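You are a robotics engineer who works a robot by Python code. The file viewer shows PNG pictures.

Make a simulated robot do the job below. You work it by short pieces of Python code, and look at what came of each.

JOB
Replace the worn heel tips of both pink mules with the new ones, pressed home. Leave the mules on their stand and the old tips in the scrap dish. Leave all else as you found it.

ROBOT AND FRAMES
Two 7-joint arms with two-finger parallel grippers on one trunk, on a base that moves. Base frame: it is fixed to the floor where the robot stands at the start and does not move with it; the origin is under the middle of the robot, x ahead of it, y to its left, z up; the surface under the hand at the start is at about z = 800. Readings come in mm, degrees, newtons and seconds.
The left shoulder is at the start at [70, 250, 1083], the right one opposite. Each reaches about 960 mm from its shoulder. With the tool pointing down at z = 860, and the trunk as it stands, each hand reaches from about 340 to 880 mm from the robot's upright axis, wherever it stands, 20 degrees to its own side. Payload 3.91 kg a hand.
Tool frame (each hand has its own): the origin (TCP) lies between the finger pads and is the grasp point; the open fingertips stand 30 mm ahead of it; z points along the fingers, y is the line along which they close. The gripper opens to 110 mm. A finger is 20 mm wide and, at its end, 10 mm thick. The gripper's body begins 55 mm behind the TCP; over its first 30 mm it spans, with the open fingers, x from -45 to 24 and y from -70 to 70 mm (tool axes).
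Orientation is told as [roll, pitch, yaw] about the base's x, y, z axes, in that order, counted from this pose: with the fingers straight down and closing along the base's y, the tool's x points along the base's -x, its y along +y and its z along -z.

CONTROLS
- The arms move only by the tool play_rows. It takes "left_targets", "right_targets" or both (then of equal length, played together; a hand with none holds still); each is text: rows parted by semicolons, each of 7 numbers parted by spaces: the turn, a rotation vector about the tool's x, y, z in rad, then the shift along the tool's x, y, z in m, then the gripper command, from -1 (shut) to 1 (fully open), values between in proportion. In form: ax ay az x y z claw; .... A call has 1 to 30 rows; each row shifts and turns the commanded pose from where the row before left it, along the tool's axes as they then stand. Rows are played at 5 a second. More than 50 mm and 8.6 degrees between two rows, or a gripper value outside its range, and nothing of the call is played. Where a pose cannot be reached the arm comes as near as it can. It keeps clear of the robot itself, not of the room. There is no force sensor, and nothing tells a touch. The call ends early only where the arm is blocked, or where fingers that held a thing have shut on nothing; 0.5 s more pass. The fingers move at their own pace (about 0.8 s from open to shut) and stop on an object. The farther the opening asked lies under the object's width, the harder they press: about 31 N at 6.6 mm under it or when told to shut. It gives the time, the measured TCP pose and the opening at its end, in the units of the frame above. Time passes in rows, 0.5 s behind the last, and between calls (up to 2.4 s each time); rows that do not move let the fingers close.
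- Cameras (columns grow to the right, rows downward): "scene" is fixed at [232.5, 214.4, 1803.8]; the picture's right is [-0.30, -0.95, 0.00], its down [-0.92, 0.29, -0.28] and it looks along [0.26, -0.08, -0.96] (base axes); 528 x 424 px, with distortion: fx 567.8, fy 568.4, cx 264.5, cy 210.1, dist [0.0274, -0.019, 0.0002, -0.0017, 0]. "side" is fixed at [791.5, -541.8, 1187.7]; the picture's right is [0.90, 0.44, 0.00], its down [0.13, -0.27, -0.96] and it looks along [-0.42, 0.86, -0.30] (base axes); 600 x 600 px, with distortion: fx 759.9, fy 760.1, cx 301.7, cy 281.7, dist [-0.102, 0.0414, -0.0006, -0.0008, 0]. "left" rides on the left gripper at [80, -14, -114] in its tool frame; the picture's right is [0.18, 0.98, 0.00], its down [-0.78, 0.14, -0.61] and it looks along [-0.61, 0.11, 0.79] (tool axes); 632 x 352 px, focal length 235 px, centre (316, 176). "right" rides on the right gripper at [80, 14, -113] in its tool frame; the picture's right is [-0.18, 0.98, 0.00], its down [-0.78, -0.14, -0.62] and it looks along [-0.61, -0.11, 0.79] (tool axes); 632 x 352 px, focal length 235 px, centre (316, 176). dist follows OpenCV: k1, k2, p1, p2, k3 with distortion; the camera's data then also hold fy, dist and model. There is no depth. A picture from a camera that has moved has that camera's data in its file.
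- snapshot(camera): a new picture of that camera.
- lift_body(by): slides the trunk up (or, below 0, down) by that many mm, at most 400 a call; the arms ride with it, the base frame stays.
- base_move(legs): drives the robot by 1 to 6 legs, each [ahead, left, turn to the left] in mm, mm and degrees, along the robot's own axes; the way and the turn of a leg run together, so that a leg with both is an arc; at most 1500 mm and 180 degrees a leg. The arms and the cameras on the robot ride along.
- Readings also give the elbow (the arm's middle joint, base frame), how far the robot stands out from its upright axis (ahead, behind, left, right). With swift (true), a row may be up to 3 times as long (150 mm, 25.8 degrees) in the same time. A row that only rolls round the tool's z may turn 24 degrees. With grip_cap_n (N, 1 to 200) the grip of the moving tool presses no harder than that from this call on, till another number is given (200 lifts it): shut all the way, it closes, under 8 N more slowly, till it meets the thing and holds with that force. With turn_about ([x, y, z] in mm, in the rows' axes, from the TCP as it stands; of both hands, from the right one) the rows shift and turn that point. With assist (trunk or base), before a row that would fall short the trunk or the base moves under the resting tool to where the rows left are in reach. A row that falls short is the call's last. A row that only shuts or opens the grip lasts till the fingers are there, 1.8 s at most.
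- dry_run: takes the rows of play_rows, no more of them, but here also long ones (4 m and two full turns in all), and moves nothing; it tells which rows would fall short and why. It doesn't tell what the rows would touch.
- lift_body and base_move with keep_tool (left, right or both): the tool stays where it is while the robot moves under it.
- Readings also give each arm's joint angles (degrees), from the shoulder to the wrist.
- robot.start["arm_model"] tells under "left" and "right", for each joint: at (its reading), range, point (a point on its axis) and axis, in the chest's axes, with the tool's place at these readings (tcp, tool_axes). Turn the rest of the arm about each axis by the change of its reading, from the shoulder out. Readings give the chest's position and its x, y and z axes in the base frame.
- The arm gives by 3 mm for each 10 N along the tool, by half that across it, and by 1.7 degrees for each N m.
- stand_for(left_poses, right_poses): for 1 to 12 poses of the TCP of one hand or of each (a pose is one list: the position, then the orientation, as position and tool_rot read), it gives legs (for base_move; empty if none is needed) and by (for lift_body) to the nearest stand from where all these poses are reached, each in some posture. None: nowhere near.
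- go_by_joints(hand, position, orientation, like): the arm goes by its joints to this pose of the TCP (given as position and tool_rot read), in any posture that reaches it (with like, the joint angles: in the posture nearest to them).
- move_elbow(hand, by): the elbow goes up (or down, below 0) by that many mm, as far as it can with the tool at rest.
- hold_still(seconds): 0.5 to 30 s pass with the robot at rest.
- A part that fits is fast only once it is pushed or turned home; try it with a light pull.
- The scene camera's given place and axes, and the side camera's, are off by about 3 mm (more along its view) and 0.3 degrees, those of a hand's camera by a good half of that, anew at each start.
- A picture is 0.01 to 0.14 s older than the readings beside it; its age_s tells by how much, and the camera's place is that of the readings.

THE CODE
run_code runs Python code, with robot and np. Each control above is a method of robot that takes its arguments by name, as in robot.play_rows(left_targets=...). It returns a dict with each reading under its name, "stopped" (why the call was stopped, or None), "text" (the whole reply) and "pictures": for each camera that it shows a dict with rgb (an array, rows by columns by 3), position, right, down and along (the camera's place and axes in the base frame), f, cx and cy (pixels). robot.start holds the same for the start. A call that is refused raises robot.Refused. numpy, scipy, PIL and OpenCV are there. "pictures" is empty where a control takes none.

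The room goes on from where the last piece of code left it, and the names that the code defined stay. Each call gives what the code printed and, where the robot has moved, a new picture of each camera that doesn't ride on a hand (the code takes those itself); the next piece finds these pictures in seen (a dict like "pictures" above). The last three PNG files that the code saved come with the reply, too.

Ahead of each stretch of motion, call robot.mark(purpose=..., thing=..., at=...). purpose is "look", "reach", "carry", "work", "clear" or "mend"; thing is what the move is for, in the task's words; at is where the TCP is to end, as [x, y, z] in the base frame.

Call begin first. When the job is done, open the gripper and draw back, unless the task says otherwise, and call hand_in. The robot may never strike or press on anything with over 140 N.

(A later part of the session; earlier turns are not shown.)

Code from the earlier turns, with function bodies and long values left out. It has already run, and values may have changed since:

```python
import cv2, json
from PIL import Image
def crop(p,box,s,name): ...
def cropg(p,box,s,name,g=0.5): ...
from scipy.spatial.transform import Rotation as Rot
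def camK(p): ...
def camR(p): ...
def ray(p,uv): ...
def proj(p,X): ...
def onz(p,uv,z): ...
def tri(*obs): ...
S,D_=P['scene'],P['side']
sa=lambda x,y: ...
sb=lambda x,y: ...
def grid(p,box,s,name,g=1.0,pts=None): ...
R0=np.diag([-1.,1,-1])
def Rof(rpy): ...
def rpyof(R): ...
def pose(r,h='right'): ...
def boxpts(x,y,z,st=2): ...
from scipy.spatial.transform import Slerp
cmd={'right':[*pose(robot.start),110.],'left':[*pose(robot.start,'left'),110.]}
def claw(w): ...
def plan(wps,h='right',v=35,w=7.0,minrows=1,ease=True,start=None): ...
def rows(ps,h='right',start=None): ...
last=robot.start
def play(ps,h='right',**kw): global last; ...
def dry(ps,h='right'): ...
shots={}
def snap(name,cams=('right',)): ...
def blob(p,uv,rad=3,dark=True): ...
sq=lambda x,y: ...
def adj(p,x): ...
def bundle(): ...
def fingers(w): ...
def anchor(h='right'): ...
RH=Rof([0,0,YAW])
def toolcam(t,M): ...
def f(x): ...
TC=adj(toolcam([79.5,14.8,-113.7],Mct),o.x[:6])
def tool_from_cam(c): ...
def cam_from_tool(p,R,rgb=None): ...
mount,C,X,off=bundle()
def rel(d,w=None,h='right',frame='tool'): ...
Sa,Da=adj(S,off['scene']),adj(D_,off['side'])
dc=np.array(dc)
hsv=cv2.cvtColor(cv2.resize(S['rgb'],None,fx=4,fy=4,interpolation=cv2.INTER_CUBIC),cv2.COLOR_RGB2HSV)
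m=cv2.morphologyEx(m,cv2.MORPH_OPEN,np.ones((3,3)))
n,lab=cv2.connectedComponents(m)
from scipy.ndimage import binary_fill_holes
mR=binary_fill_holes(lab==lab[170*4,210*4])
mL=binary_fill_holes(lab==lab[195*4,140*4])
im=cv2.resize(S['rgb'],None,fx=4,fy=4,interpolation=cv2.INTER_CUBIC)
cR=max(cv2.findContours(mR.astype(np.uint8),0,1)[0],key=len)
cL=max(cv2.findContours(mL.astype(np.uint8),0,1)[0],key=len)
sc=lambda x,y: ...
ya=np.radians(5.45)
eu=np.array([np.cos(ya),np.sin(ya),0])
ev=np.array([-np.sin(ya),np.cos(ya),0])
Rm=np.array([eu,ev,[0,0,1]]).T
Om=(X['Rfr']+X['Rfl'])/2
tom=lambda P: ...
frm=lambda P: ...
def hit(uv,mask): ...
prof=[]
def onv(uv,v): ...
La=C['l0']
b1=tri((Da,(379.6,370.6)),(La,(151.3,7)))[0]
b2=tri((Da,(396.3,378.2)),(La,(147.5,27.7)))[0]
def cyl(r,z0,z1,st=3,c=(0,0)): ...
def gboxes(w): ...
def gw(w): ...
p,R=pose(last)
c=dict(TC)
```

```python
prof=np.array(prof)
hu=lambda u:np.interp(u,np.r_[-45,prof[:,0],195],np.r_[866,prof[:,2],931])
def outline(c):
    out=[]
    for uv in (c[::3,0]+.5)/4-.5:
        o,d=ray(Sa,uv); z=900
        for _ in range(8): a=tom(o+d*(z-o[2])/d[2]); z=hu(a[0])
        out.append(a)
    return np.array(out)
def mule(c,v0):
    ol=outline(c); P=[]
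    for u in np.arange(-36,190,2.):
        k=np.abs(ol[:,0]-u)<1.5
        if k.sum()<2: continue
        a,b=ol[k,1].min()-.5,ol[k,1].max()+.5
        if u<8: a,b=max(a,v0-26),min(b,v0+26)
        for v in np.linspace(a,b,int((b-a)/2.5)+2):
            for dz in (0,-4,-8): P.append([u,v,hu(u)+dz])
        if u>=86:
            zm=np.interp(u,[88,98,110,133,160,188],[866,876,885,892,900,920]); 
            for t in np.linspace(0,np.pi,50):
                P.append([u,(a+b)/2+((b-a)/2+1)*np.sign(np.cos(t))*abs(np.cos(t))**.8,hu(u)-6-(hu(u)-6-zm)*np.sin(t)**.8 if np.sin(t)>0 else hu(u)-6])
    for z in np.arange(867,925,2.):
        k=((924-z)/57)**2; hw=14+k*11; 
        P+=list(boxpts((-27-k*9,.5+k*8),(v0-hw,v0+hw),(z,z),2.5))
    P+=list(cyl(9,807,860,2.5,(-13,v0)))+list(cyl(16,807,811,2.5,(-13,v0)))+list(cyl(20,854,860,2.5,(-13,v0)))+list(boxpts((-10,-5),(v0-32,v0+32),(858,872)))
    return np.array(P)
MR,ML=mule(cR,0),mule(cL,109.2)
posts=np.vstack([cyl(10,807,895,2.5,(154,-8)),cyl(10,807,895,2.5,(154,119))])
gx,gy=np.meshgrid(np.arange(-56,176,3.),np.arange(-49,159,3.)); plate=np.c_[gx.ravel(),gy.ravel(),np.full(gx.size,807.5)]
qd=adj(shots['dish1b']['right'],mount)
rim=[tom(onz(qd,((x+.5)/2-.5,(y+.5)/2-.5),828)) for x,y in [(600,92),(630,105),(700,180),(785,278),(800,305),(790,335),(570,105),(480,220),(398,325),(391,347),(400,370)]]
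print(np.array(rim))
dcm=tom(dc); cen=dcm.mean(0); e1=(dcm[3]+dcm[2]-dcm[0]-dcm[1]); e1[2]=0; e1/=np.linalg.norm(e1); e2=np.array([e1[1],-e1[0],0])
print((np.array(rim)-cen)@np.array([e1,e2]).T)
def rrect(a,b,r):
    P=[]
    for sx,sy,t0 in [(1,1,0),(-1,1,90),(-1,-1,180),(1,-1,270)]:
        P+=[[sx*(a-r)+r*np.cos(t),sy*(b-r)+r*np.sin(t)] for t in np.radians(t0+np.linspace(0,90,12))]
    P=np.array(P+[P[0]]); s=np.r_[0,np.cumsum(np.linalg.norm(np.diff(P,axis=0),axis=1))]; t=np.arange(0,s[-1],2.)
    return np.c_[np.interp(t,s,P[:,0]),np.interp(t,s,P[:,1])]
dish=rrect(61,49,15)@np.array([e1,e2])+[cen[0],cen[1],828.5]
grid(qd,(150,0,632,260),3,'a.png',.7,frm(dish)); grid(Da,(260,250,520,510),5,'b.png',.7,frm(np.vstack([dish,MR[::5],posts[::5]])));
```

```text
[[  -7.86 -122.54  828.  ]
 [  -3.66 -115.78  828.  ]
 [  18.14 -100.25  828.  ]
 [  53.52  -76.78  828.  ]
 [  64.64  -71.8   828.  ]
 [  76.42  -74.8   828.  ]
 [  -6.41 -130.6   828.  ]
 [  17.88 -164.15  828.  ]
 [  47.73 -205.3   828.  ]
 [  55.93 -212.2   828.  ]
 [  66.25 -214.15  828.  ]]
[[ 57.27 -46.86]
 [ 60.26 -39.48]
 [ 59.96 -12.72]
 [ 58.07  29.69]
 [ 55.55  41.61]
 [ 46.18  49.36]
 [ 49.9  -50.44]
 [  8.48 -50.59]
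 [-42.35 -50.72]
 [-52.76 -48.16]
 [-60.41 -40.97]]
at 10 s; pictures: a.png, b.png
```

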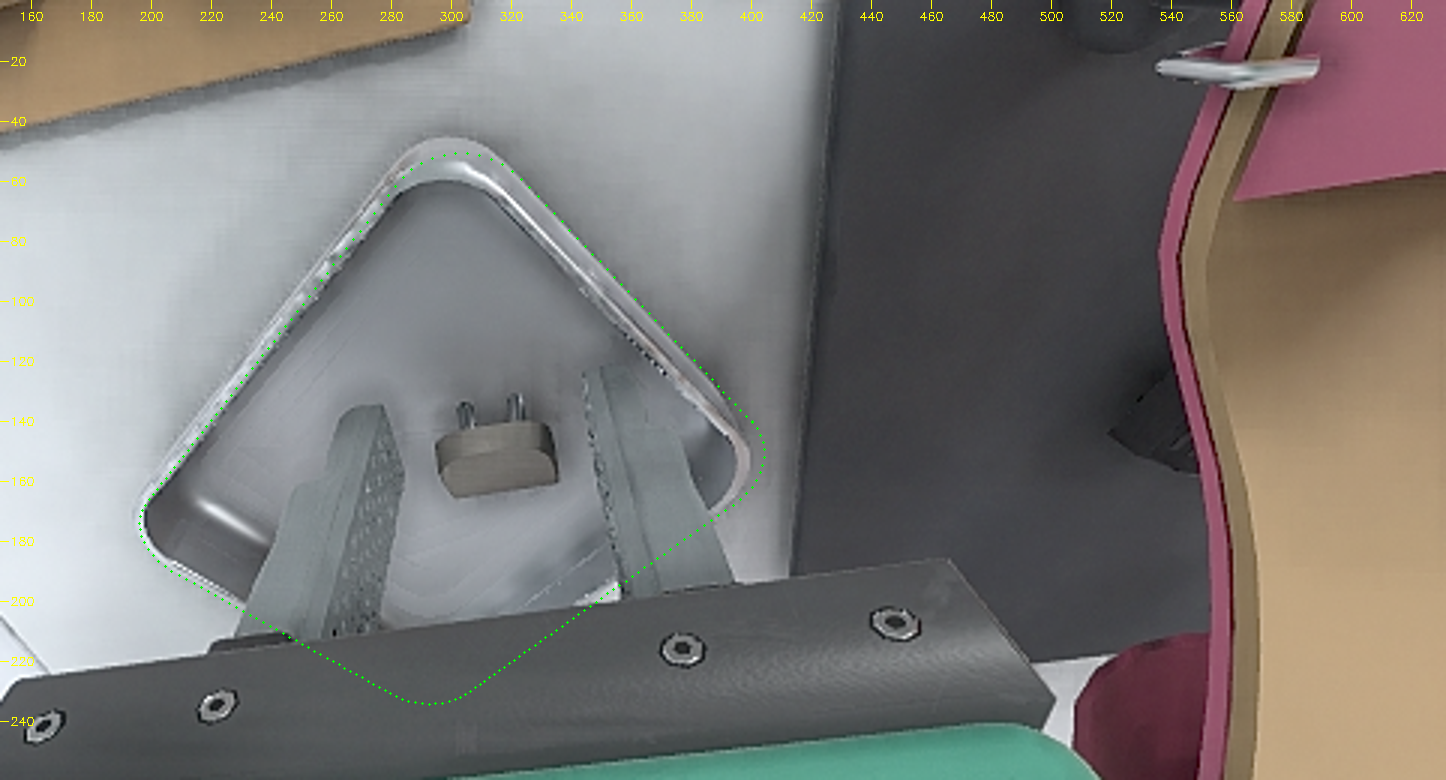

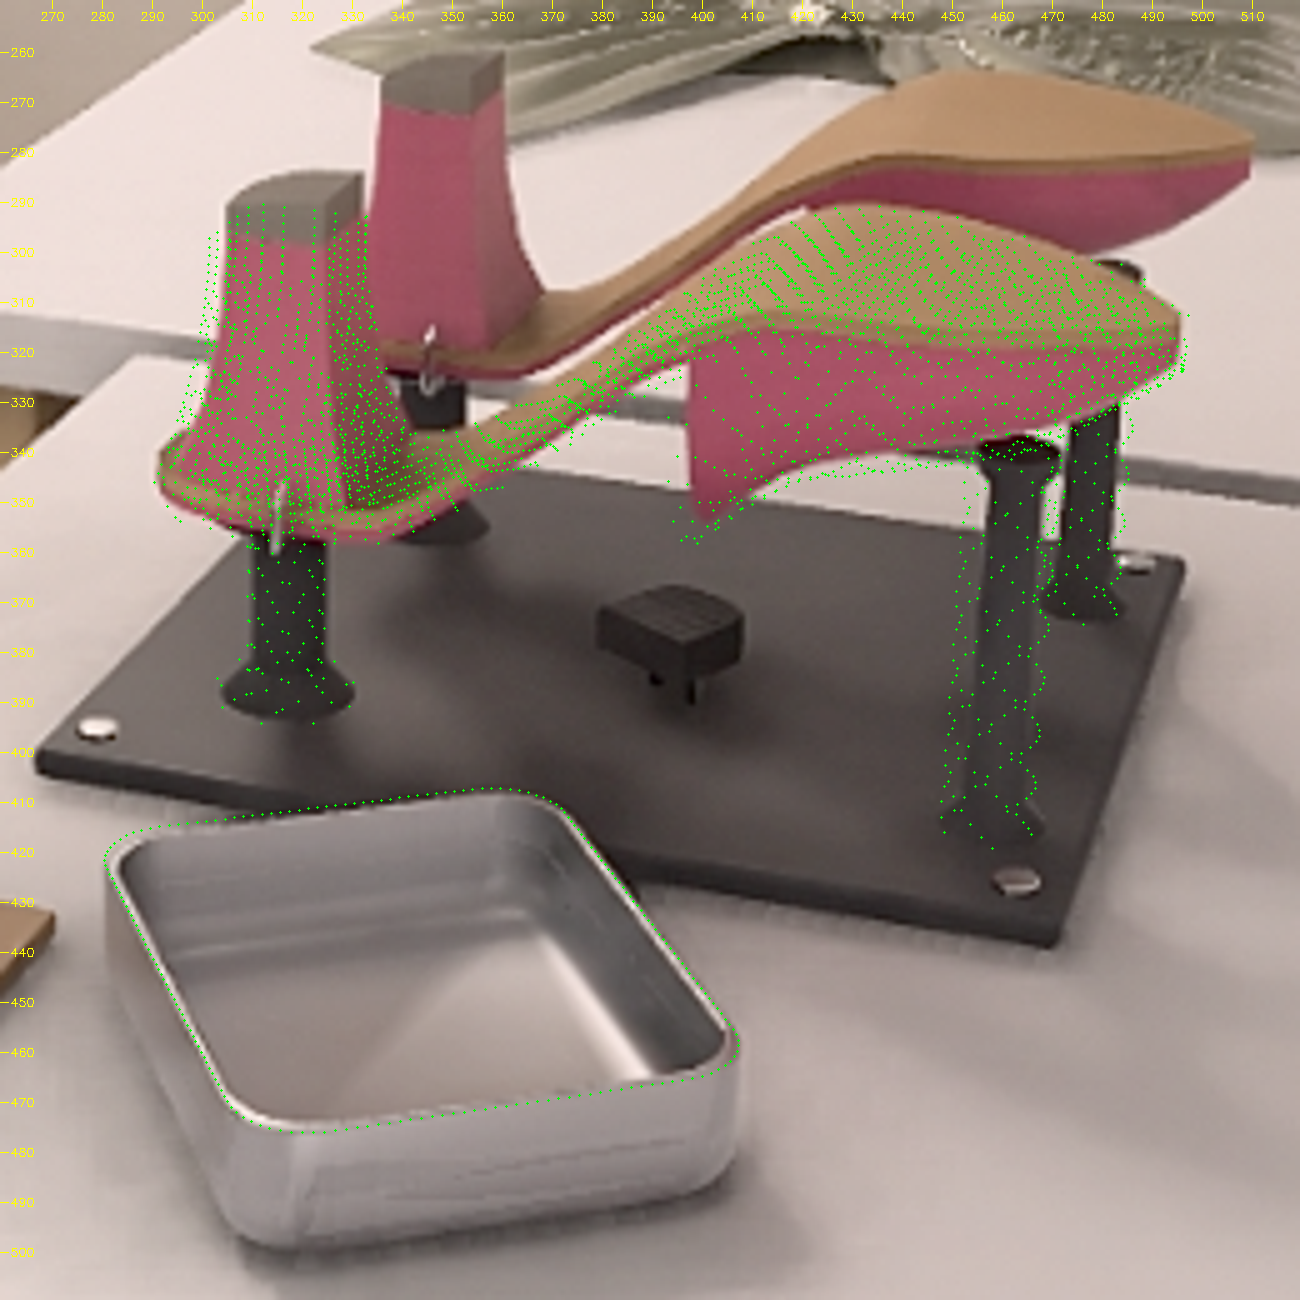

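```python
def gboxes(w,h='right'):
    cy=15 if h=='right' else -15
    B=[((-23,23),(-55,55),(-101,-54.5)),((-45,-22),(-15,15),(-93,-56)),((70,106),(cy-17,cy+17),(-142,-105)),((20,90),(-10,22),(-140,-120))]
    for sg in (1,-1):
        o=lambda a,b:tuple(sorted((sg*(w/2+a),sg*(w/2+b))))
        B+=[((-10,10),o(0,10),(3,30)),((-10,10),o(0,15),(-43,3)),((-12,12),o(0,15),(-55,-43))]
    return B
def sdf(P,p,R,w,h='right'):
    Q=(P-p)@R; ds=[]
    for b in gboxes(w,h):
        b=np.array(b); q=np.abs(Q-b.mean(1))-(b[:,1]-b[:,0])/2
        ds.append((np.linalg.norm(np.maximum(q,0),axis=1)+np.minimum(q.max(1),0)).min())
    q=np.c_[np.hypot(Q[:,0],Q[:,1])-37,np.abs(Q[:,2]+165)-63]
    ds.append((np.linalg.norm(np.maximum(q,0),axis=1)+np.minimum(q.max(1),0)).min())
    return round(min(ds),1),int(np.argmin(ds))
def Rside(phi,th,rho=0):
    phi,th=np.radians([phi,th]); z=np.array([np.cos(phi)*np.cos(th),np.sin(phi)*np.cos(th),-np.sin(th)]); x=np.array([np.cos(phi)*np.sin(th),np.sin(phi)*np.sin(th),np.cos(th)])
    return np.array([x,np.cross(z,x),z]).T@Rot.from_euler('z',rho,degrees=True).as_matrix()
dish=rrect(60.5,50,17)@np.array([e1,e2])+[cen[0],cen[1],828]
cB=np.array([73.3,33.7,824])
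for phi in (75,80,85,90,95):
  for th in (20,25,30,33,36):
    out=[]
    for dep in (-4,0,4):
      for zc in (825,):
        R=Rside(phi,th); ft=cB+dep*np.array([np.cos(np.radians(phi)),np.sin(np.radians(phi)),0]); ft[2]=zc
        p=ft-30*R[:,2]; out.append((dep,sdf(MR,p,R,44),sdf(dish,p,R,44)[0]))
    print(phi,th,[(a,float(b[0]),b[1],float(c)) for a,b,c in out])
```

```text
75 20 [(-4, -0.8, 9, -10.0), (0, -1.5, 0, -9.2), (4, -4.7, 0, -8.3)]
75 25 [(-4, -3.0, 9, -4.0), (0, -5.2, 9, -2.8), (4, -5.4, 0, -1.7)]
75 30 [(-4, -5.4, 9, 2.1), (0, -5.3, 9, 4.0), (4, -5.7, 9, 5.9)]
75 33 [(-4, -5.7, 9, 6.6), (0, -5.4, 9, 8.6), (4, -6.3, 0, 10.7)]
75 36 [(-4, -5.8, 9, 11.6), (0, -7.0, 0, 13.1), (4, -9.3, 0, 15.3)]
80 20 [(-4, 3.2, 9, -11.5), (0, 1.9, 9, -11.3), (4, -0.5, 0, -10.3)]
80 25 [(-4, -0.5, 9, -5.5), (0, -2.6, 9, -4.2), (4, -3.2, 9, -2.5)]
80 30 [(-4, -2.8, 9, 1.9), (0, -5.5, 9, 3.9), (4, -5.5, 9, 5.9)]
80 33 [(-4, -4.2, 9, 6.5), (0, -5.7, 9, 8.6), (4, -8.4, 0, 10.8)]
80 36 [(-4, -6.1, 0, 11.5), (0, -8.4, 0, 13.1), (4, -11.3, 0, 15.5)]
85 20 [(-4, 8.0, 9, -9.6), (0, 5.8, 9, -11.0), (4, 4.7, 9, -11.0)]
85 25 [(-4, 2.8, 9, -5.6), (0, 1.0, 9, -3.9), (4, -1.2, 0, -2.2)]
85 30 [(-4, -1.3, 0, 2.2), (0, -3.7, 0, 4.2), (4, -6.9, 0, 6.2)]
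85 33 [(-4, -4.2, 0, 6.8), (0, -6.7, 0, 8.9), (4, -9.9, 0, 11.1)]
85 36 [(-4, -7.2, 0, 11.7), (0, -9.7, 0, 13.5), (4, -13.0, 0, 15.8)]
90 20 [(-4, 10.6, 0, -10.8), (0, 7.2, 0, -11.4), (4, 3.9, 0, -10.8)]
90 25 [(-4, 3.6, 0, -5.6), (0, 0.5, 0, -4.0), (4, -2.4, 0, -2.4)]
90 30 [(-4, -2.0, 0, 2.1), (0, -5.0, 0, 4.1), (4, -7.6, 0, 6.1)]
90 33 [(-4, -4.9, 0, 6.7), (0, -8.0, 0, 8.8), (4, -11.0, 0, 10.9)]
90 36 [(-4, -8.1, 0, 11.6), (0, -11.0, 0, 13.3), (4, -13.9, 0, 15.7)]
95 20 [(-4, 9.8, 0, -11.1), (0, 6.6, 0, -10.2), (4, 3.4, 0, -9.0)]
95 25 [(-4, 2.8, 0, -4.8), (0, 0.1, 0, -3.6), (4, -2.9, 0, -2.3)]
95 30 [(-4, -2.4, 0, 1.8), (0, -5.6, 0, 3.8), (4, -8.0, 0, 5.7)]
95 33 [(-4, -5.7, 0, 6.4), (0, -8.8, 0, 8.3), (4, -11.4, 0, 10.5)]
95 36 [(-4, -9.0, 0, 11.4), (0, -11.8, 0, 12.9), (4, -14.5, 0, 15.1)]
at 10 s; pictures: none, as the robot has not moved
```

```python
from scipy.optimize import differential_evolution
from scipy.spatial import cKDTree
import time
def tipoutline(W=27.,L=27.,n=2.6,st=10):
    t=np.linspace(0,np.pi,41)
    b=np.c_[-st-(L-st)*np.abs(np.sin(t))**(2/n), W/2*np.sign(np.cos(t))*np.abs(np.cos(t))**(2/n)]
    return np.vstack([[0,W/2],b,[0,-W/2]])   # x: towards flat edge (0 at it), y lateral
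ol=tipoutline(); aB=np.radians(-118.8); RB=Rot.from_euler('z',aB).as_matrix(); fB=np.array([67.1,22.4,829])
TB=np.vstack([np.c_[ol,np.full(len(ol),z)] for z in (0,-10)])@RB.T+fB
env0=np.vstack([MR[::2],ML[::2],posts[::2],plate[::2]])
def mk(x):
    psi,tilt,lean,tx,tz,ex=x
    R=Rot.from_euler('ZXY',[psi,tilt,lean],degrees=True).as_matrix()@R0
    e=(TB-cB)@R[:,1]; w=e.max()-e.min()+8+abs(ex); p=cB-R@np.array([tx,-(e.max()+e.min())/2+ex/2,tz]); return p,R,w
def cost(x,env):
    return -sdf(env,*mk(x))[0]
t0=time.time()
for nm,env in (('dish',np.vstack([env0,dish])),):
  for b0,b2 in [((-180,180),(-45,45)),((50,130),(45,85)),((-130,-50),(45,85))]:
    o=differential_evolution(cost,[b0,(-20,20),b2,(-6,6),(22,32),(-1,1)],args=(env,),maxiter=22,popsize=8,seed=1,polish=False)
    print(nm,-o.fun,o.x,mk(o.x)[1][:,2],time.time()-t0)
```

```text
dish -3.0 [ 98.24 -19.23   8.89   0.84  30.63   0.07] [ 0.34 -0.11 -0.93] 14.541208982467651
dish -4.2 [82.03  1.07 77.87 -4.17 30.92  0.16] [-0.14 -0.97 -0.21] 29.385005712509155
dish 5.6 [-71.27   3.91  71.4   -5.44  31.27  -0.03] [-0.28  0.9  -0.32] 44.46741700172424
at 10 s; pictures: none, as the robot has not moved
```

```python
near=lambda P:P[(P[:,1]<45)]
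envS=np.vstack([near(MR),near(posts),near(plate)[::2]])
gx,gy=np.meshgrid(np.arange(0,140,4.),np.arange(-130,-49,4.)); table=np.c_[gx.ravel(),gy.ravel(),np.full(gx.size,800.)]
envS=np.vstack([envS,table])
def gp(phi,th,rho,dep,zc):
    R=Rside(phi,th,rho); ft=cB+dep*np.array([np.cos(np.radians(phi)),np.sin(np.radians(phi)),0]); ft[2]=zc
    return ft-30*R[:,2],R
for phi in (72,76,80,84,90,100):
  for th,zc in ((15,828),(17,825),(20,823),(24,822)):
    p,R=gp(phi,th,0,3,zc)
    print(phi,th,zc,'env',sdf(envS,p,R,40),'dish',[float(sdf(dish+np.array(sh),p,R,40)[0]) for sh in ([0,0,0],[0,-30,0],[0,-42,0],[0,-60,0],[30,-30,0],[42,0,0],[-30,-30,0],[50,-50,0])])
```

```text
72 15 828 env (np.float64(-4.7), 0) dish [-6.7, 5.1, 9.1, 15.1, 9.7, 2.1, -0.1, 26.8]
72 17 825 env (np.float64(-5.6), 0) dish [-7.0, 7.1, 11.6, 18.3, 11.0, 2.5, 1.8, 28.2]
72 20 823 env (np.float64(-7.0), 0) dish [-7.2, 12.1, 17.2, 24.9, 15.3, 5.2, 7.0, 31.3]
72 24 822 env (np.float64(-7.8), 0) dish [-3.5, 12.8, 23.1, 34.1, 22.4, 10.3, 10.6, 37.4]
76 15 828 env (np.float64(-0.7), 0) dish [-8.4, 2.1, 5.8, 11.4, 8.9, 1.9, -0.4, 20.3]
76 17 825 env (np.float64(-2.2), 0) dish [-9.5, 3.9, 8.1, 14.3, 11.2, 2.2, 1.4, 23.8]
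76 20 823 env (np.float64(-3.6), 0) dish [-10.2, 8.1, 13.5, 20.6, 15.7, 5.1, 6.6, 27.8]
76 24 822 env (np.float64(-4.9), 0) dish [-5.8, 7.8, 19.0, 30.0, 23.1, 7.2, 10.9, 34.5]
80 15 828 env (np.float64(2.8), 0) dish [-8.4, -0.3, 3.2, 8.3, 6.0, -0.2, 0.1, 16.0]
80 17 825 env (np.float64(1.3), 0) dish [-9.2, 1.5, 5.3, 11.1, 8.3, 1.5, 2.0, 19.6]
80 20 823 env (np.float64(-0.2), 0) dish [-11.5, 6.2, 10.8, 17.4, 14.0, 1.7, 7.2, 26.3]
80 24 822 env (np.float64(-1.4), 0) dish [-7.0, 5.8, 17.3, 27.2, 18.0, 2.8, 10.5, 33.5]
84 15 828 env (np.float64(6.8), 1) dish [-6.8, -1.1, 1.8, 6.5, 3.5, -1.5, 1.9, 13.0]
84 17 825 env (np.float64(5.5), 0) dish [-7.6, 0.3, 3.9, 9.3, 5.7, -1.8, 3.8, 16.3]
84 20 823 env (np.float64(3.9), 0) dish [-10.5, 5.5, 9.4, 15.7, 11.1, -1.8, 8.9, 23.4]
84 24 822 env (np.float64(2.0), 0) dish [-7.1, 6.4, 17.9, 25.7, 12.7, 0.1, 10.4, 33.6]
90 15 828 env (np.float64(6.8), 1) dish [-7.8, -1.2, 1.7, 6.4, 0.6, -6.5, 6.2, 9.4]
90 17 825 env (np.float64(7.1), 1) dish [-8.6, 0.4, 3.9, 9.1, 2.5, -6.7, 8.4, 12.4]
90 20 823 env (np.float64(6.0), 0) dish [-11.4, 5.5, 9.4, 15.6, 7.5, -6.9, 13.6, 19.0]
90 24 822 env (np.float64(0.8), 0) dish [-7.2, 6.4, 17.9, 25.5, 7.2, -2.4, 15.9, 28.9]
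100 15 828 env (np.float64(5.1), 1) dish [-5.1, 4.5, 8.2, 13.7, -1.2, -8.2, 10.5, 5.3]
100 17 825 env (np.float64(5.7), 1) dish [-5.1, 6.2, 10.2, 16.2, 0.6, -9.3, 12.0, 7.8]
100 20 823 env (np.float64(4.9), 0) dish [-6.0, 10.8, 15.3, 22.1, 5.6, -11.1, 16.5, 14.0]
100 24 822 env (np.float64(0.3), 0) dish [-2.8, 10.6, 20.8, 31.3, 7.7, -5.4, 24.0, 23.6]
at 10 s; pictures: none, as the robot has not moved
```

```python
cmd['right'][0]=cmd['right'][0]+np.array([-1.1,1.4,0])
e1b,e2b=Rm@e1,Rm@e2; cenb=frm(cen); print(e1b,e2b,cenb)
yawD=np.degrees(np.arctan2(e2b[1],e2b[0]))-90; RD=Rof([0,0,yawD]); print(yawD)
wall=cenb-49.5*e2b; wall[2]=843; shiftD=Rm@np.array([25,-55,0]); print(wall,shiftD)
pB,RBs=gp(86,18,0,4,824); pBb,RBb=frm(pB),Rm@RBs; print(pBb,rpyof(RBb))
def side_pose(back,th,zc,phi=86):
    p,R=gp(phi,th,0,4-back,zc); return frm(p),Rm@R
W=[[wall+[0,0,30],RD,24],[wall,RD,24],[wall+shiftD,RD,24],[wall+shiftD+[0,0,60],RD,24],[*side_pose(100,35,850),44],[*side_pose(50,22,826),44],[pBb,RBb,44],[*side_pose(100,30,850),44],[np.array([357,100,880.]),RBb,44],[np.array([357,212,826.]),RBb,44]]
dry(W)
print('mug',onz(Sa,(497,180),800),onz(Sa,(518,152),900),'far edge',onz(Sa,(308,45),800),onz(Sa,(62,138),800),'near',onz(Sa,(148,375),800))
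RA=Rot.from_euler('y',-41,degrees=True).as_matrix()@Rof([0,0,-175])
dry([[np.array([450,0,930.]),Rof([0,0,-85]),44],[np.array([380,-85,900.]),Rof([0,0,-175]),44],[np.array([365,-85,812.])-70*RA[:,2],RA,44],[np.array([365,-85,812.])-30*RA[:,2],RA,44]])
print(last['text'])
```

```text
[-0.66  0.75  0.  ] [0.75 0.66 0.  ] [532.47  63.68 827.57]
-48.44577248479415
[495.43  30.85 843.  ] [ 30.11 -52.38   0.  ]
[525.99 214.17 833.27] [  0.    72.   -88.55]
every row is in reach
mug [ 435.63 -303.96  800.  ] [ 451.18 -306.94  900.  ] far edge [813.46 -59.48 800.  ] [763.64 452.65 800.  ] near [293.41 404.06 800.  ]
right hand would fall short: row 3, 4 (row 3: joint 4 at its end (1 is at the shoulder); short by 40.0 mm and 23.0 degrees; the last pose is in reach with the trunk moved by 100.0 mm; with assist the robot looks for a place from which the rows are in reach)
t: 9.9
left_position: [538.7, 445.3, 1075.0]
left_tool_rot: [-0.1, 0.1, 0.0]
left_width: 109.9
left_joint angles: [-26.9, 123.5, 31.7, 98.1, 119.2, -86.3, 24.0]
left_elbow: [189.7, 578.6, 1279.9]
right_position: [519.7, 79.6, 846.1]
right_tool_rot: [0.1, 0.1, 5.3]
right_width: 43.9
right_joint angles: [91.0, 8.2, -97.8, 93.9, -89.7, 82.0, -99.6]
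right_elbow: [466.7, -286.2, 1086.9]
right joints allow a turn about the tool's z of: [270.0, -70.0]
trunk travel left (down, up): [-518.0, 422.0]
robot x, y, heading: [-2.0, 3.6, -0.1]
stands out: [590.0, 290.0, 664.0, 347.0]
chest position: [5.2, 1.1, 1083.7]
chest axes: [[1.0, 0.0, -0.0038], [0.0, 1.0, -0.0017], [0.0038, 0.0017, 1.0]]
at 10 s; pictures: scene, side
```

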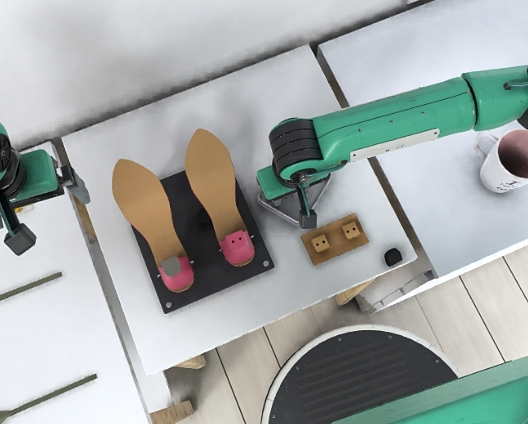

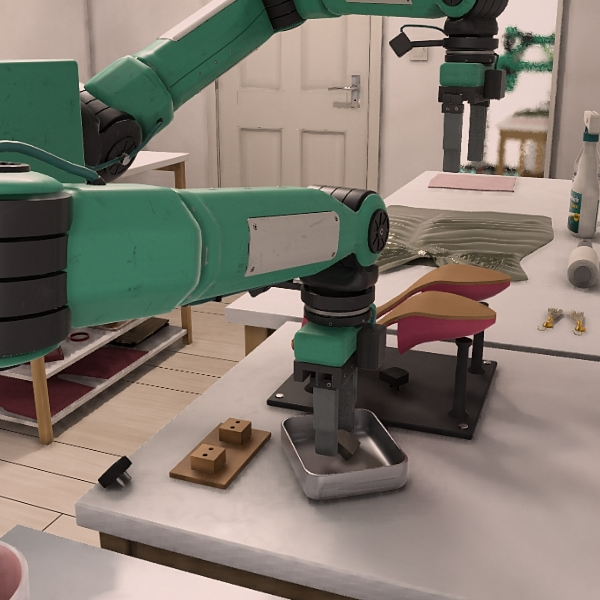

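```python
for sh in ([25,-55,0],[40,-55,0]):
  envD=np.vstack([envS,dish+np.array(sh)]); print(sh)
  for back in (0,10,20,35,50,70,90):
    best=max((sdf(envD[::2],*gp(86,th,0,4-back,zc),44)[0],th,zc) for th in (16,18,20,24,28,32,38) for zc in (824,828,834,842))
    print(back,best)
```

```text
[25, -55, 0]
0 (np.float64(7.1), 16, 828)
10 (np.float64(9.7), 18, 828)
20 (np.float64(10.7), 18, 828)
35 (np.float64(9.8), 28, 828)
50 (np.float64(12.0), 32, 828)
70 (np.float64(18.6), 38, 834)
90 (np.float64(25.7), 38, 842)
[40, -55, 0]
0 (np.float64(7.1), 16, 828)
10 (np.float64(9.7), 18, 828)
20 (np.float64(11.0), 18, 828)
35 (np.float64(11.4), 24, 828)
50 (np.float64(12.1), 24, 834)
70 (np.float64(18.6), 38, 834)
90 (np.float64(25.7), 38, 842)
at 10 s; pictures: none, as the robot has not moved
```

```python
robot.mark(purpose='reach',thing='scrap dish, which blocks the way to a new tip',at=wall.round(0).tolist())
r=play(plan([((518,76,868),RH,40),(wall+[0,0,24],RD,26),(wall,RD,24)],v=18,w=8))
s=snap('wall',('right','side'))
grid(s['right'],(120,0,560,260),3,'a.png',.7);
```

```text
t 12.6 cmd [495.43  30.85 843.  ] [  0.     0.   -48.45] | got [496.9, 29.9, 843.1] [0.3, 0.2, -48.5] w 24.3 stopped None
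at 13 s; pictures: scene, side, a.png
```

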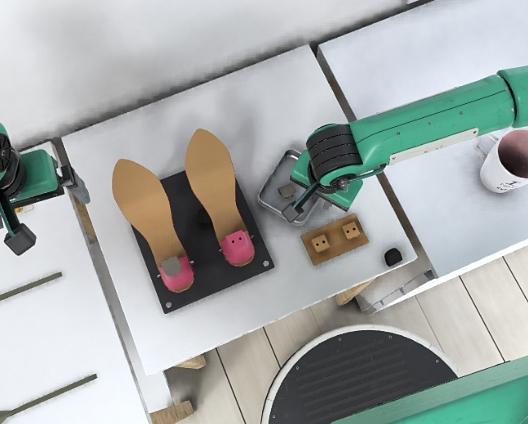

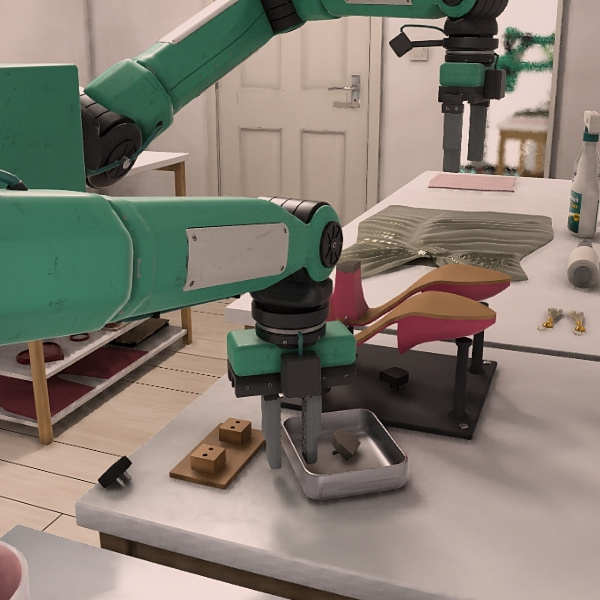

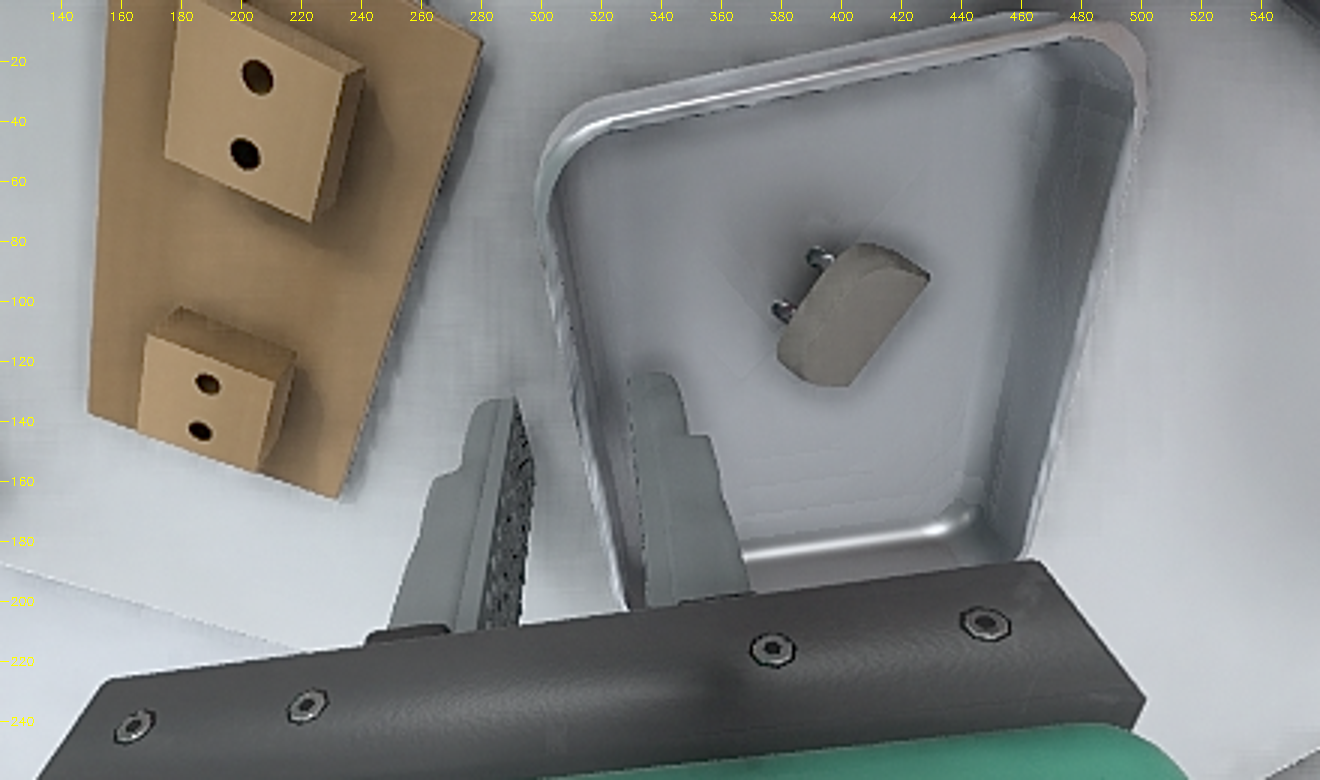

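```python
anchor(); cmd['right'][1]=RD
a=rel([0,2.5,0]); r=play([a,[a[0],a[1],0]])
wall0=cmd['right'][0].copy(); shiftD=Rm@np.array([30,-55,0])
robot.mark(purpose='carry',thing='scrap dish, out of the way for now',at=(wall0+shiftD).round(0).tolist())
r=play(plan([(wall0+.1*shiftD+[0,0,3],RD,0),(wall0+.9*shiftD+[0,0,3],RD,0),(wall0+shiftD,RD,0)],v=14))
s=snap('wall2',('right','side'))
grid(s['right'],(0,0,632,352),2,'a.png',.7);
```

```text
t 13.3 cmd [498.77  31.56 843.1 ] [  0.     0.   -48.45] | got [498.7, 31.0, 843.6] [0.2, 0.3, -48.5] w 2.3 stopped None
t 15.2 cmd [533.86 -20.34 843.1 ] [  0.     0.   -48.45] | got [532.6, -20.4, 842.5] [0.1, 0.3, -48.5] w 2.3 stopped None
at 15 s; pictures: scene, side, a.png
```

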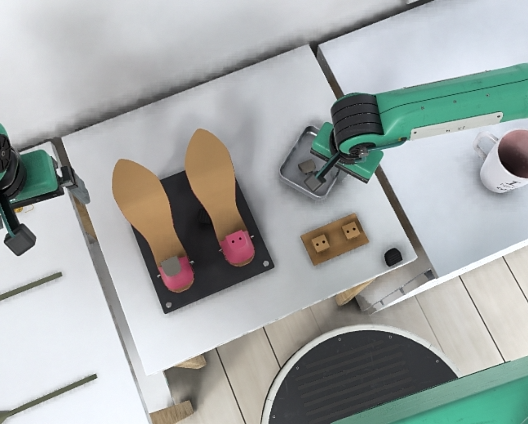

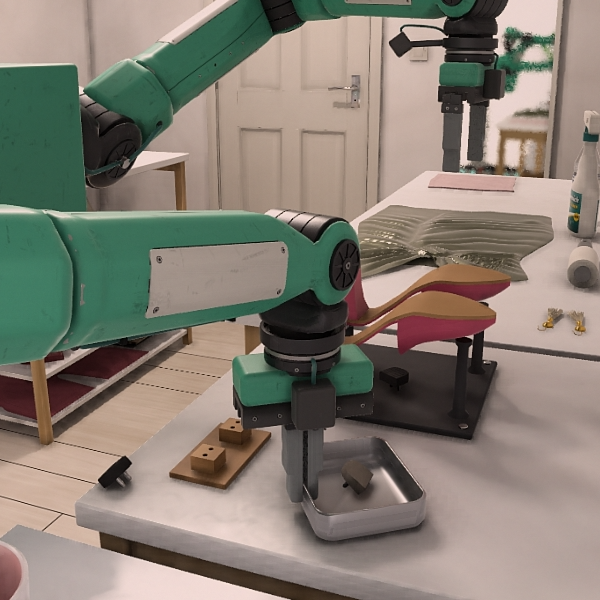

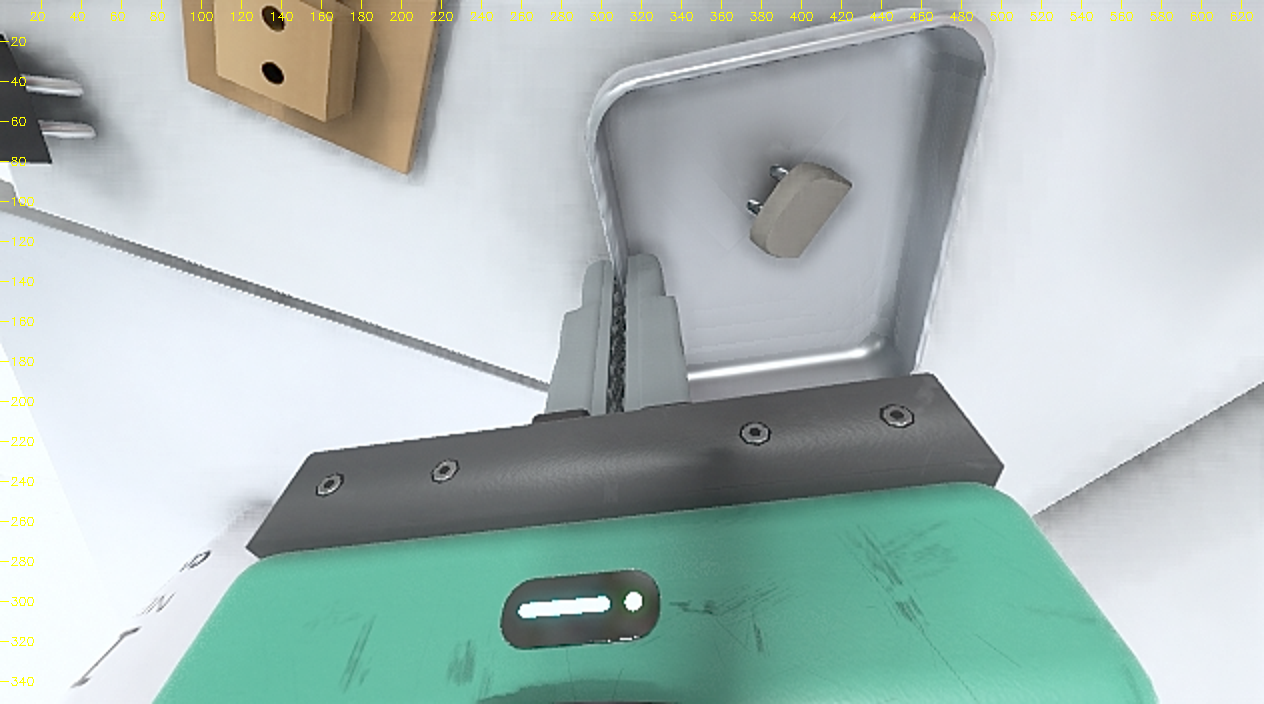

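```python
dishN=dish+np.array([30,-55,0])
holder=np.vstack([tom(np.array([[x,y,822.] for x in np.arange(403,440,3) for y in np.arange(-22,70,3)]))])
gx,gy=np.meshgrid(np.arange(-140,200,5.),np.arange(-290,100,5.)); table=np.c_[gx.ravel(),gy.ravel(),np.full(gx.size,800.)]
ENV=frm(np.vstack([MR,ML[::2],posts,plate[::2],dishN,holder,table]))
def check(ps,h='right',env=None):
    env=ENV if env is None else env
    print('clear',[(float(a),b) for a,b in (sdf(env,p,R,max(w,27) if w==0 else w,h) for p,R,w in ps)])
wall1=cmd['right'][0].copy()
robot.mark(purpose='clear',thing='scrap dish',at=(wall1+[0,0,30]).round(0).tolist())
r=play([rel([0,0,0],22)])
pp,Rp=side_pose(75,32,834)
ps=plan([(wall1+[0,0,32],RD,24),((530,60,885),Slerp([0,1],Rot.from_matrix([RD,Rp]))(.65).as_matrix(),40),(pp,Rp,44)],v=25,w=7.5)
check(ps)
assert min(sdf(ENV,*a)[0] for a in ps[2:])>8
robot.mark(purpose='reach',thing='new heel tip standing between the mules',at=pBb.round(0).tolist())
r=play(ps); print(r['right_elbow'],r['right_joint angles'])
s=snap('preB',('right','side','left'))
grid(s['right'],(0,0,632,352),2,'a.png',.6); grid(s['right'],(240,20,400,160),8,'b.png',.45);
```

```text
t 15.9 cmd [533.86 -20.34 843.1 ] [  0.     0.   -48.45] | got [532.8, -21.5, 840.7] [0.0, 0.3, -48.5] w 21.1 stopped None
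clear [(7.9, 7), (19.4, 7), (20.4, 7), (20.9, 7), (21.4, 7), (23.6, 7), (23.4, 7), (28.9, 4), (29.8, 4), (36.6, 4), (33.0, 1), (19.4, 1), (13.4, 1)]
t 18.9 cmd [527.81 142.29 849.9 ] [  0.    58.   -88.55] | got [527.0, 141.4, 849.1] [0.0, 58.2, -88.6] w 43.0 stopped None
[425.8, -377.2, 958.2] [70.7, 21.6, -85.8, 99.6, -87.0, 34.4, -25.5]
at 19 s; pictures: scene, side, a.png, b.png
```

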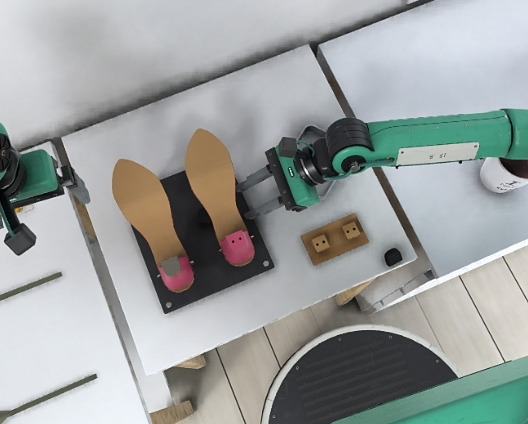

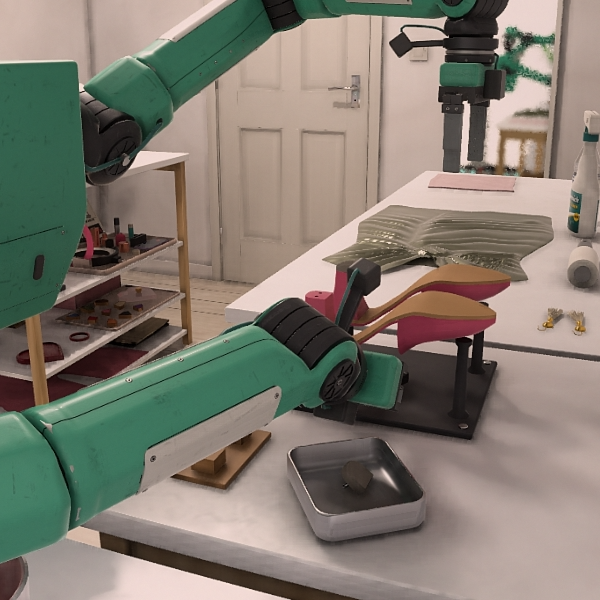

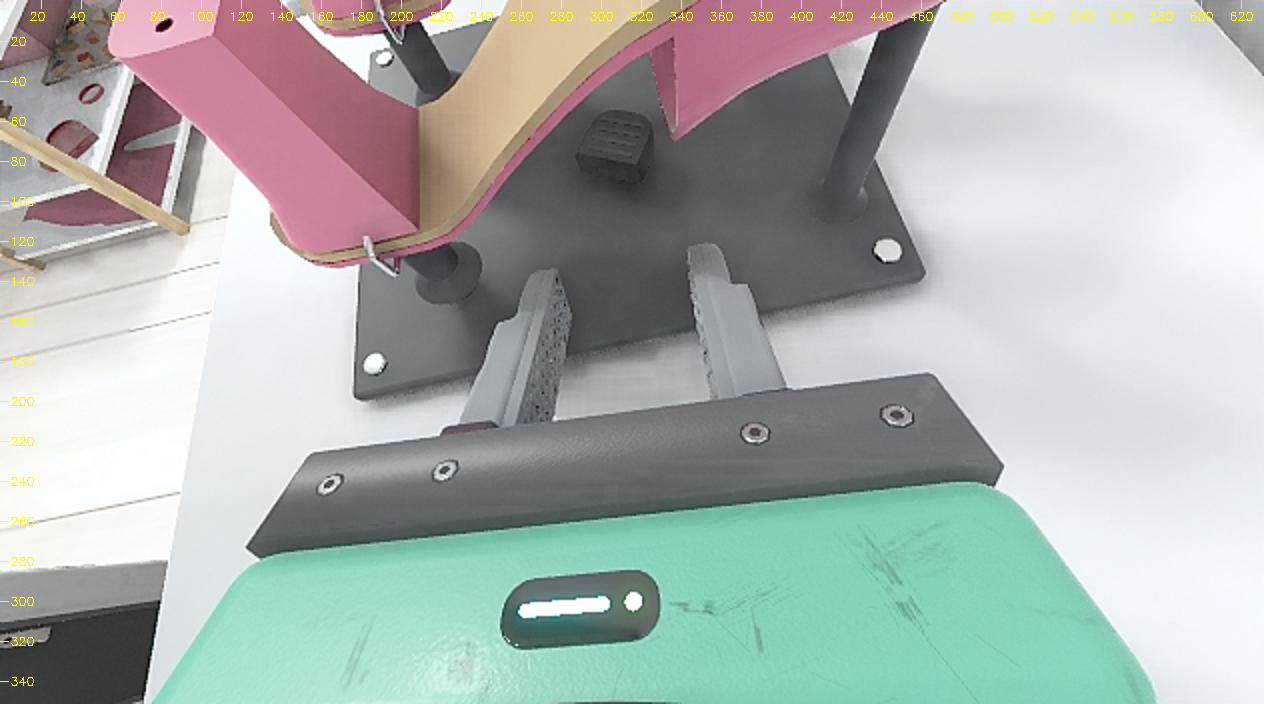

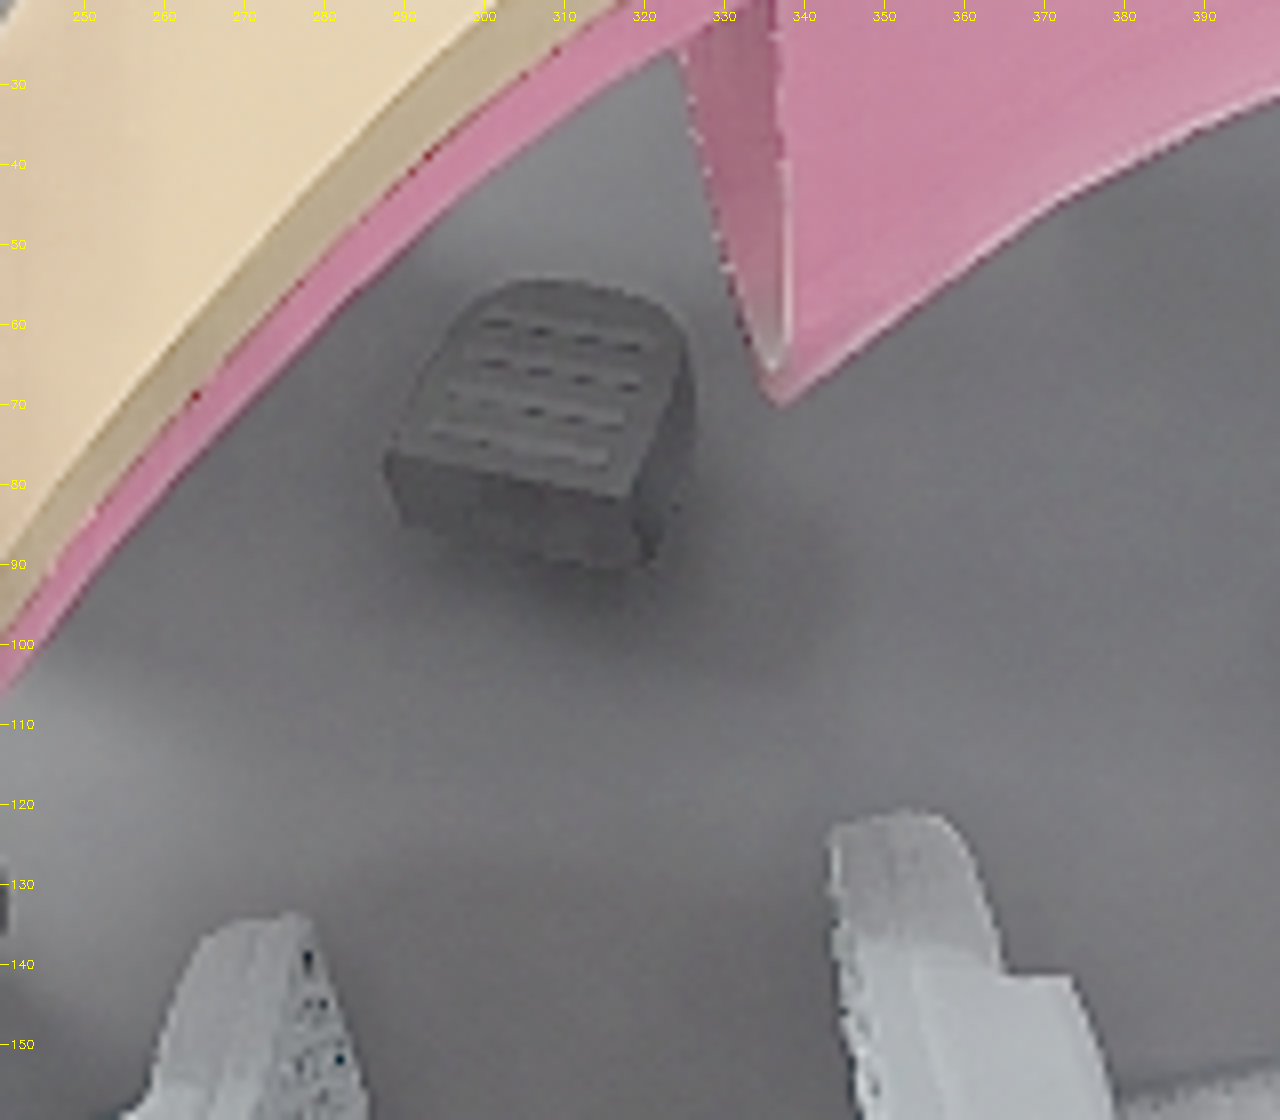

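```python
sn=robot.snapshot(camera='scene')['pictures']['scene']
Image.fromarray(np.hstack([grid(S,(458,110,528,210),8,None),grid(sn,(458,110,528,210),8,None)])).save('a.png')
Image.fromarray(np.hstack([grid(D_,(0,510,70,600),8,None),grid(s['side'],(0,510,70,600),8,None)])).save('b.png')
for z in (880,895,910): print(z,onz(Sa,(500,152),z),onz(Sa,(521,129),z),onz(Sa,(521,181),z),'|',onz(Da,(28,575),z),onz(Da,(0,541),z))
```

```text
880 [ 465.45 -288.7   880.  ] [ 494.21 -341.68  880.  ] [ 405.53 -301.02  880.  ] | [ 467.66 -272.09  880.  ] [ 425.51 -255.65  880.  ]
895 [ 461.7  -280.53  895.  ] [ 490.   -332.65  895.  ] [ 402.75 -292.65  895.  ] | [ 483.32 -285.14  895.  ] [ 443.22 -269.49  895.  ]
910 [ 457.95 -272.36  910.  ] [ 485.79 -323.62  910.  ] [ 399.98 -284.28  910.  ] | [ 498.99 -298.19  910.  ] [ 460.93 -283.34  910.  ]
at 19 s; pictures: a.png, b.png
```

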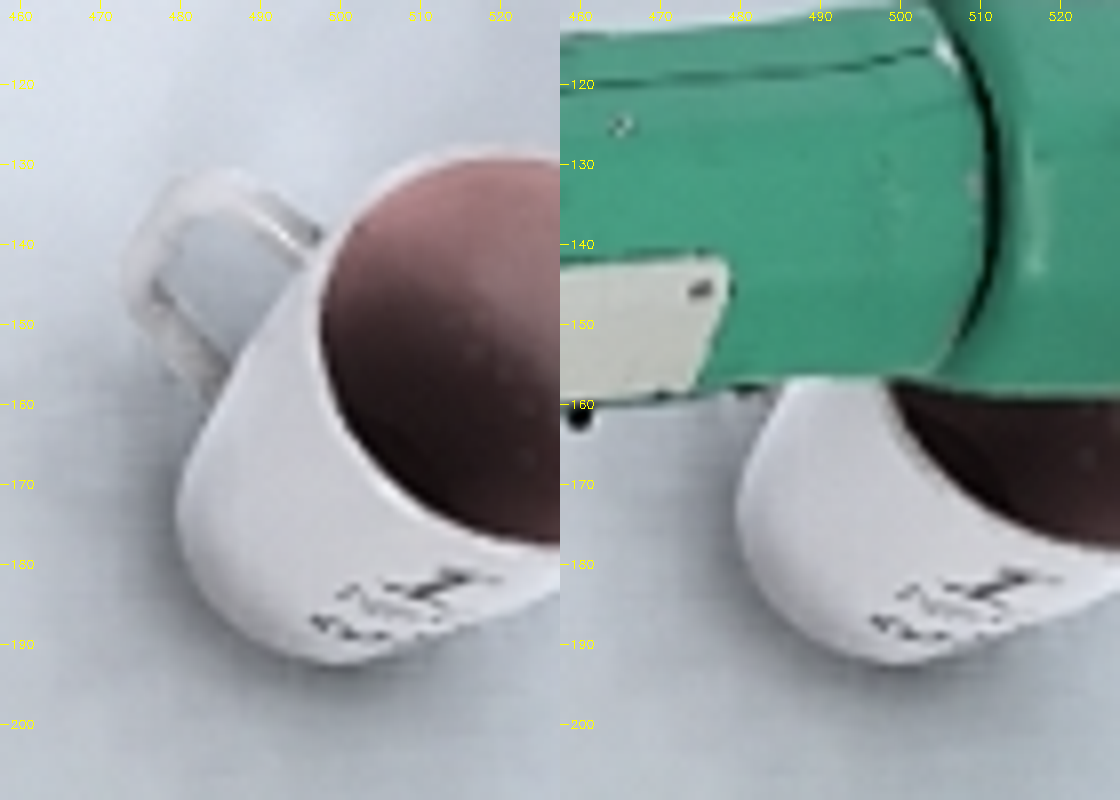

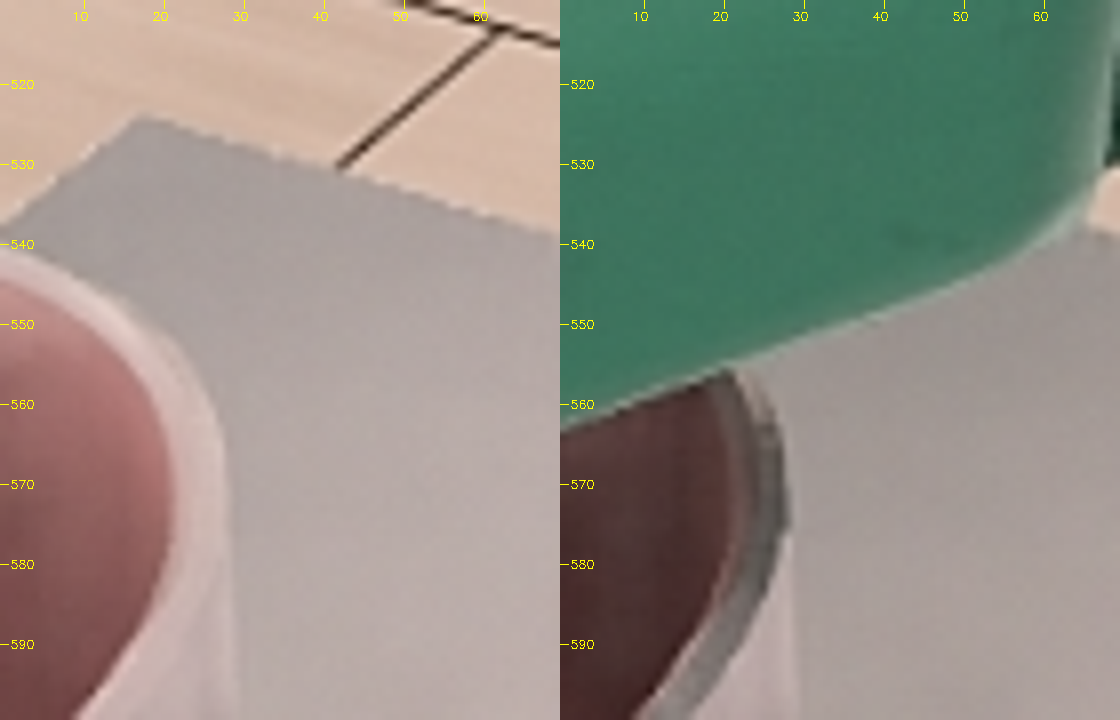

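```python
r=robot.move_elbow(hand='right',by=130); last=r; print(r['text'])
AM=robot.start['arm_model']
def fk(q,h='right',r=None):
    r=r or last; m=AM[h]; T=np.eye(4); pts=[]
    for i in range(7):
        a=np.array(m['axis'][i]); c=np.array(m['point'][i]); pts.append(T[:3,:3]@c+T[:3,3])
        Ri=Rot.from_rotvec(a/np.linalg.norm(a)*np.radians(q[i]-m['at'][i])).as_matrix(); Ti=np.eye(4); Ti[:3,:3]=Ri; Ti[:3,3]=c-Ri@c; T=T@Ti
    A=np.array(r['chest axes']).T; c0=np.array(r['chest position'])
    return A@(T[:3,:3]@m['tcp']+T[:3,3])+c0, A@T[:3,:3]@np.array(m['tool_axes']).T, np.array(pts)@A.T+c0
def sim(ps,h='right',q=None,r=None):
    q=np.array(q if q is not None else last[h+'_joint angles'],float); out=[]
    for p,R,_ in ps:
        for it in range(4):
            def e(q):
                a,B,_=fk(q,h,r); return np.r_[(a-p)/1000,Rot.from_matrix(B@R.T).as_rotvec()]
            e0=e(q); J=np.array([(e(q+.01*np.eye(7)[i])-e0)/.01 for i in range(7)]).T
            q=q-np.linalg.pinv(J)@e0
        out.append((q.copy(),fk(q,h,r)[2]))
    return out
print(fk(last['right_joint angles']))
s=snap('preB2',('right','side','left'))
grid(s['right'],(160,10,470,210),4,'a.png',.5);
```

```text
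t: 20.2
left_position: [538.6, 445.2, 1074.9]
left_tool_rot: [-0.1, 0.1, 0.0]
left_width: 109.9
left_joint angles: [-26.8, 123.6, 31.5, 98.1, 119.3, -86.2, 23.9]
left_elbow: [191.2, 575.9, 1279.5]
right_position: [526.8, 141.5, 849.4]
right_tool_rot: [-0.1, 58.3, -88.6]
right_width: 43.0
right_joint angles: [91.6, 18.5, -111.7, 99.6, -53.4, 13.9, -43.5]
right_elbow: [455.7, -357.0, 1087.6]
trunk travel left (down, up): [-518.0, 422.0]
robot x, y, heading: [-2.0, 3.6, -0.1]
stands out: [590.0, 290.0, 664.0, 431.0]
chest position: [2.7, 1.8, 1083.0]
chest axes: [[1.0, -0.0001, -0.0036], [0.0001, 1.0, -0.0014], [0.0036, 0.0014, 1.0]]
(array([522.63, 140.3 , 853.04]), array([[-0.02,  1.  , -0.02],
       [ 0.52,  0.03,  0.85],
       [ 0.85,  0.  , -0.53]]), array([[  68.58, -174.11, 1083.31],
       [  68.58, -249.71, 1083.31],
       [ 182.26, -287.81, 1086.61],
       [ 453.81, -359.03, 1086.84],
       [ 490.46, -253.29, 1043.41],
       [ 526.44,  -21.41,  952.73],
       [ 525.41,   25.43,  923.91]]))
at 20 s; pictures: scene, side, a.png
```

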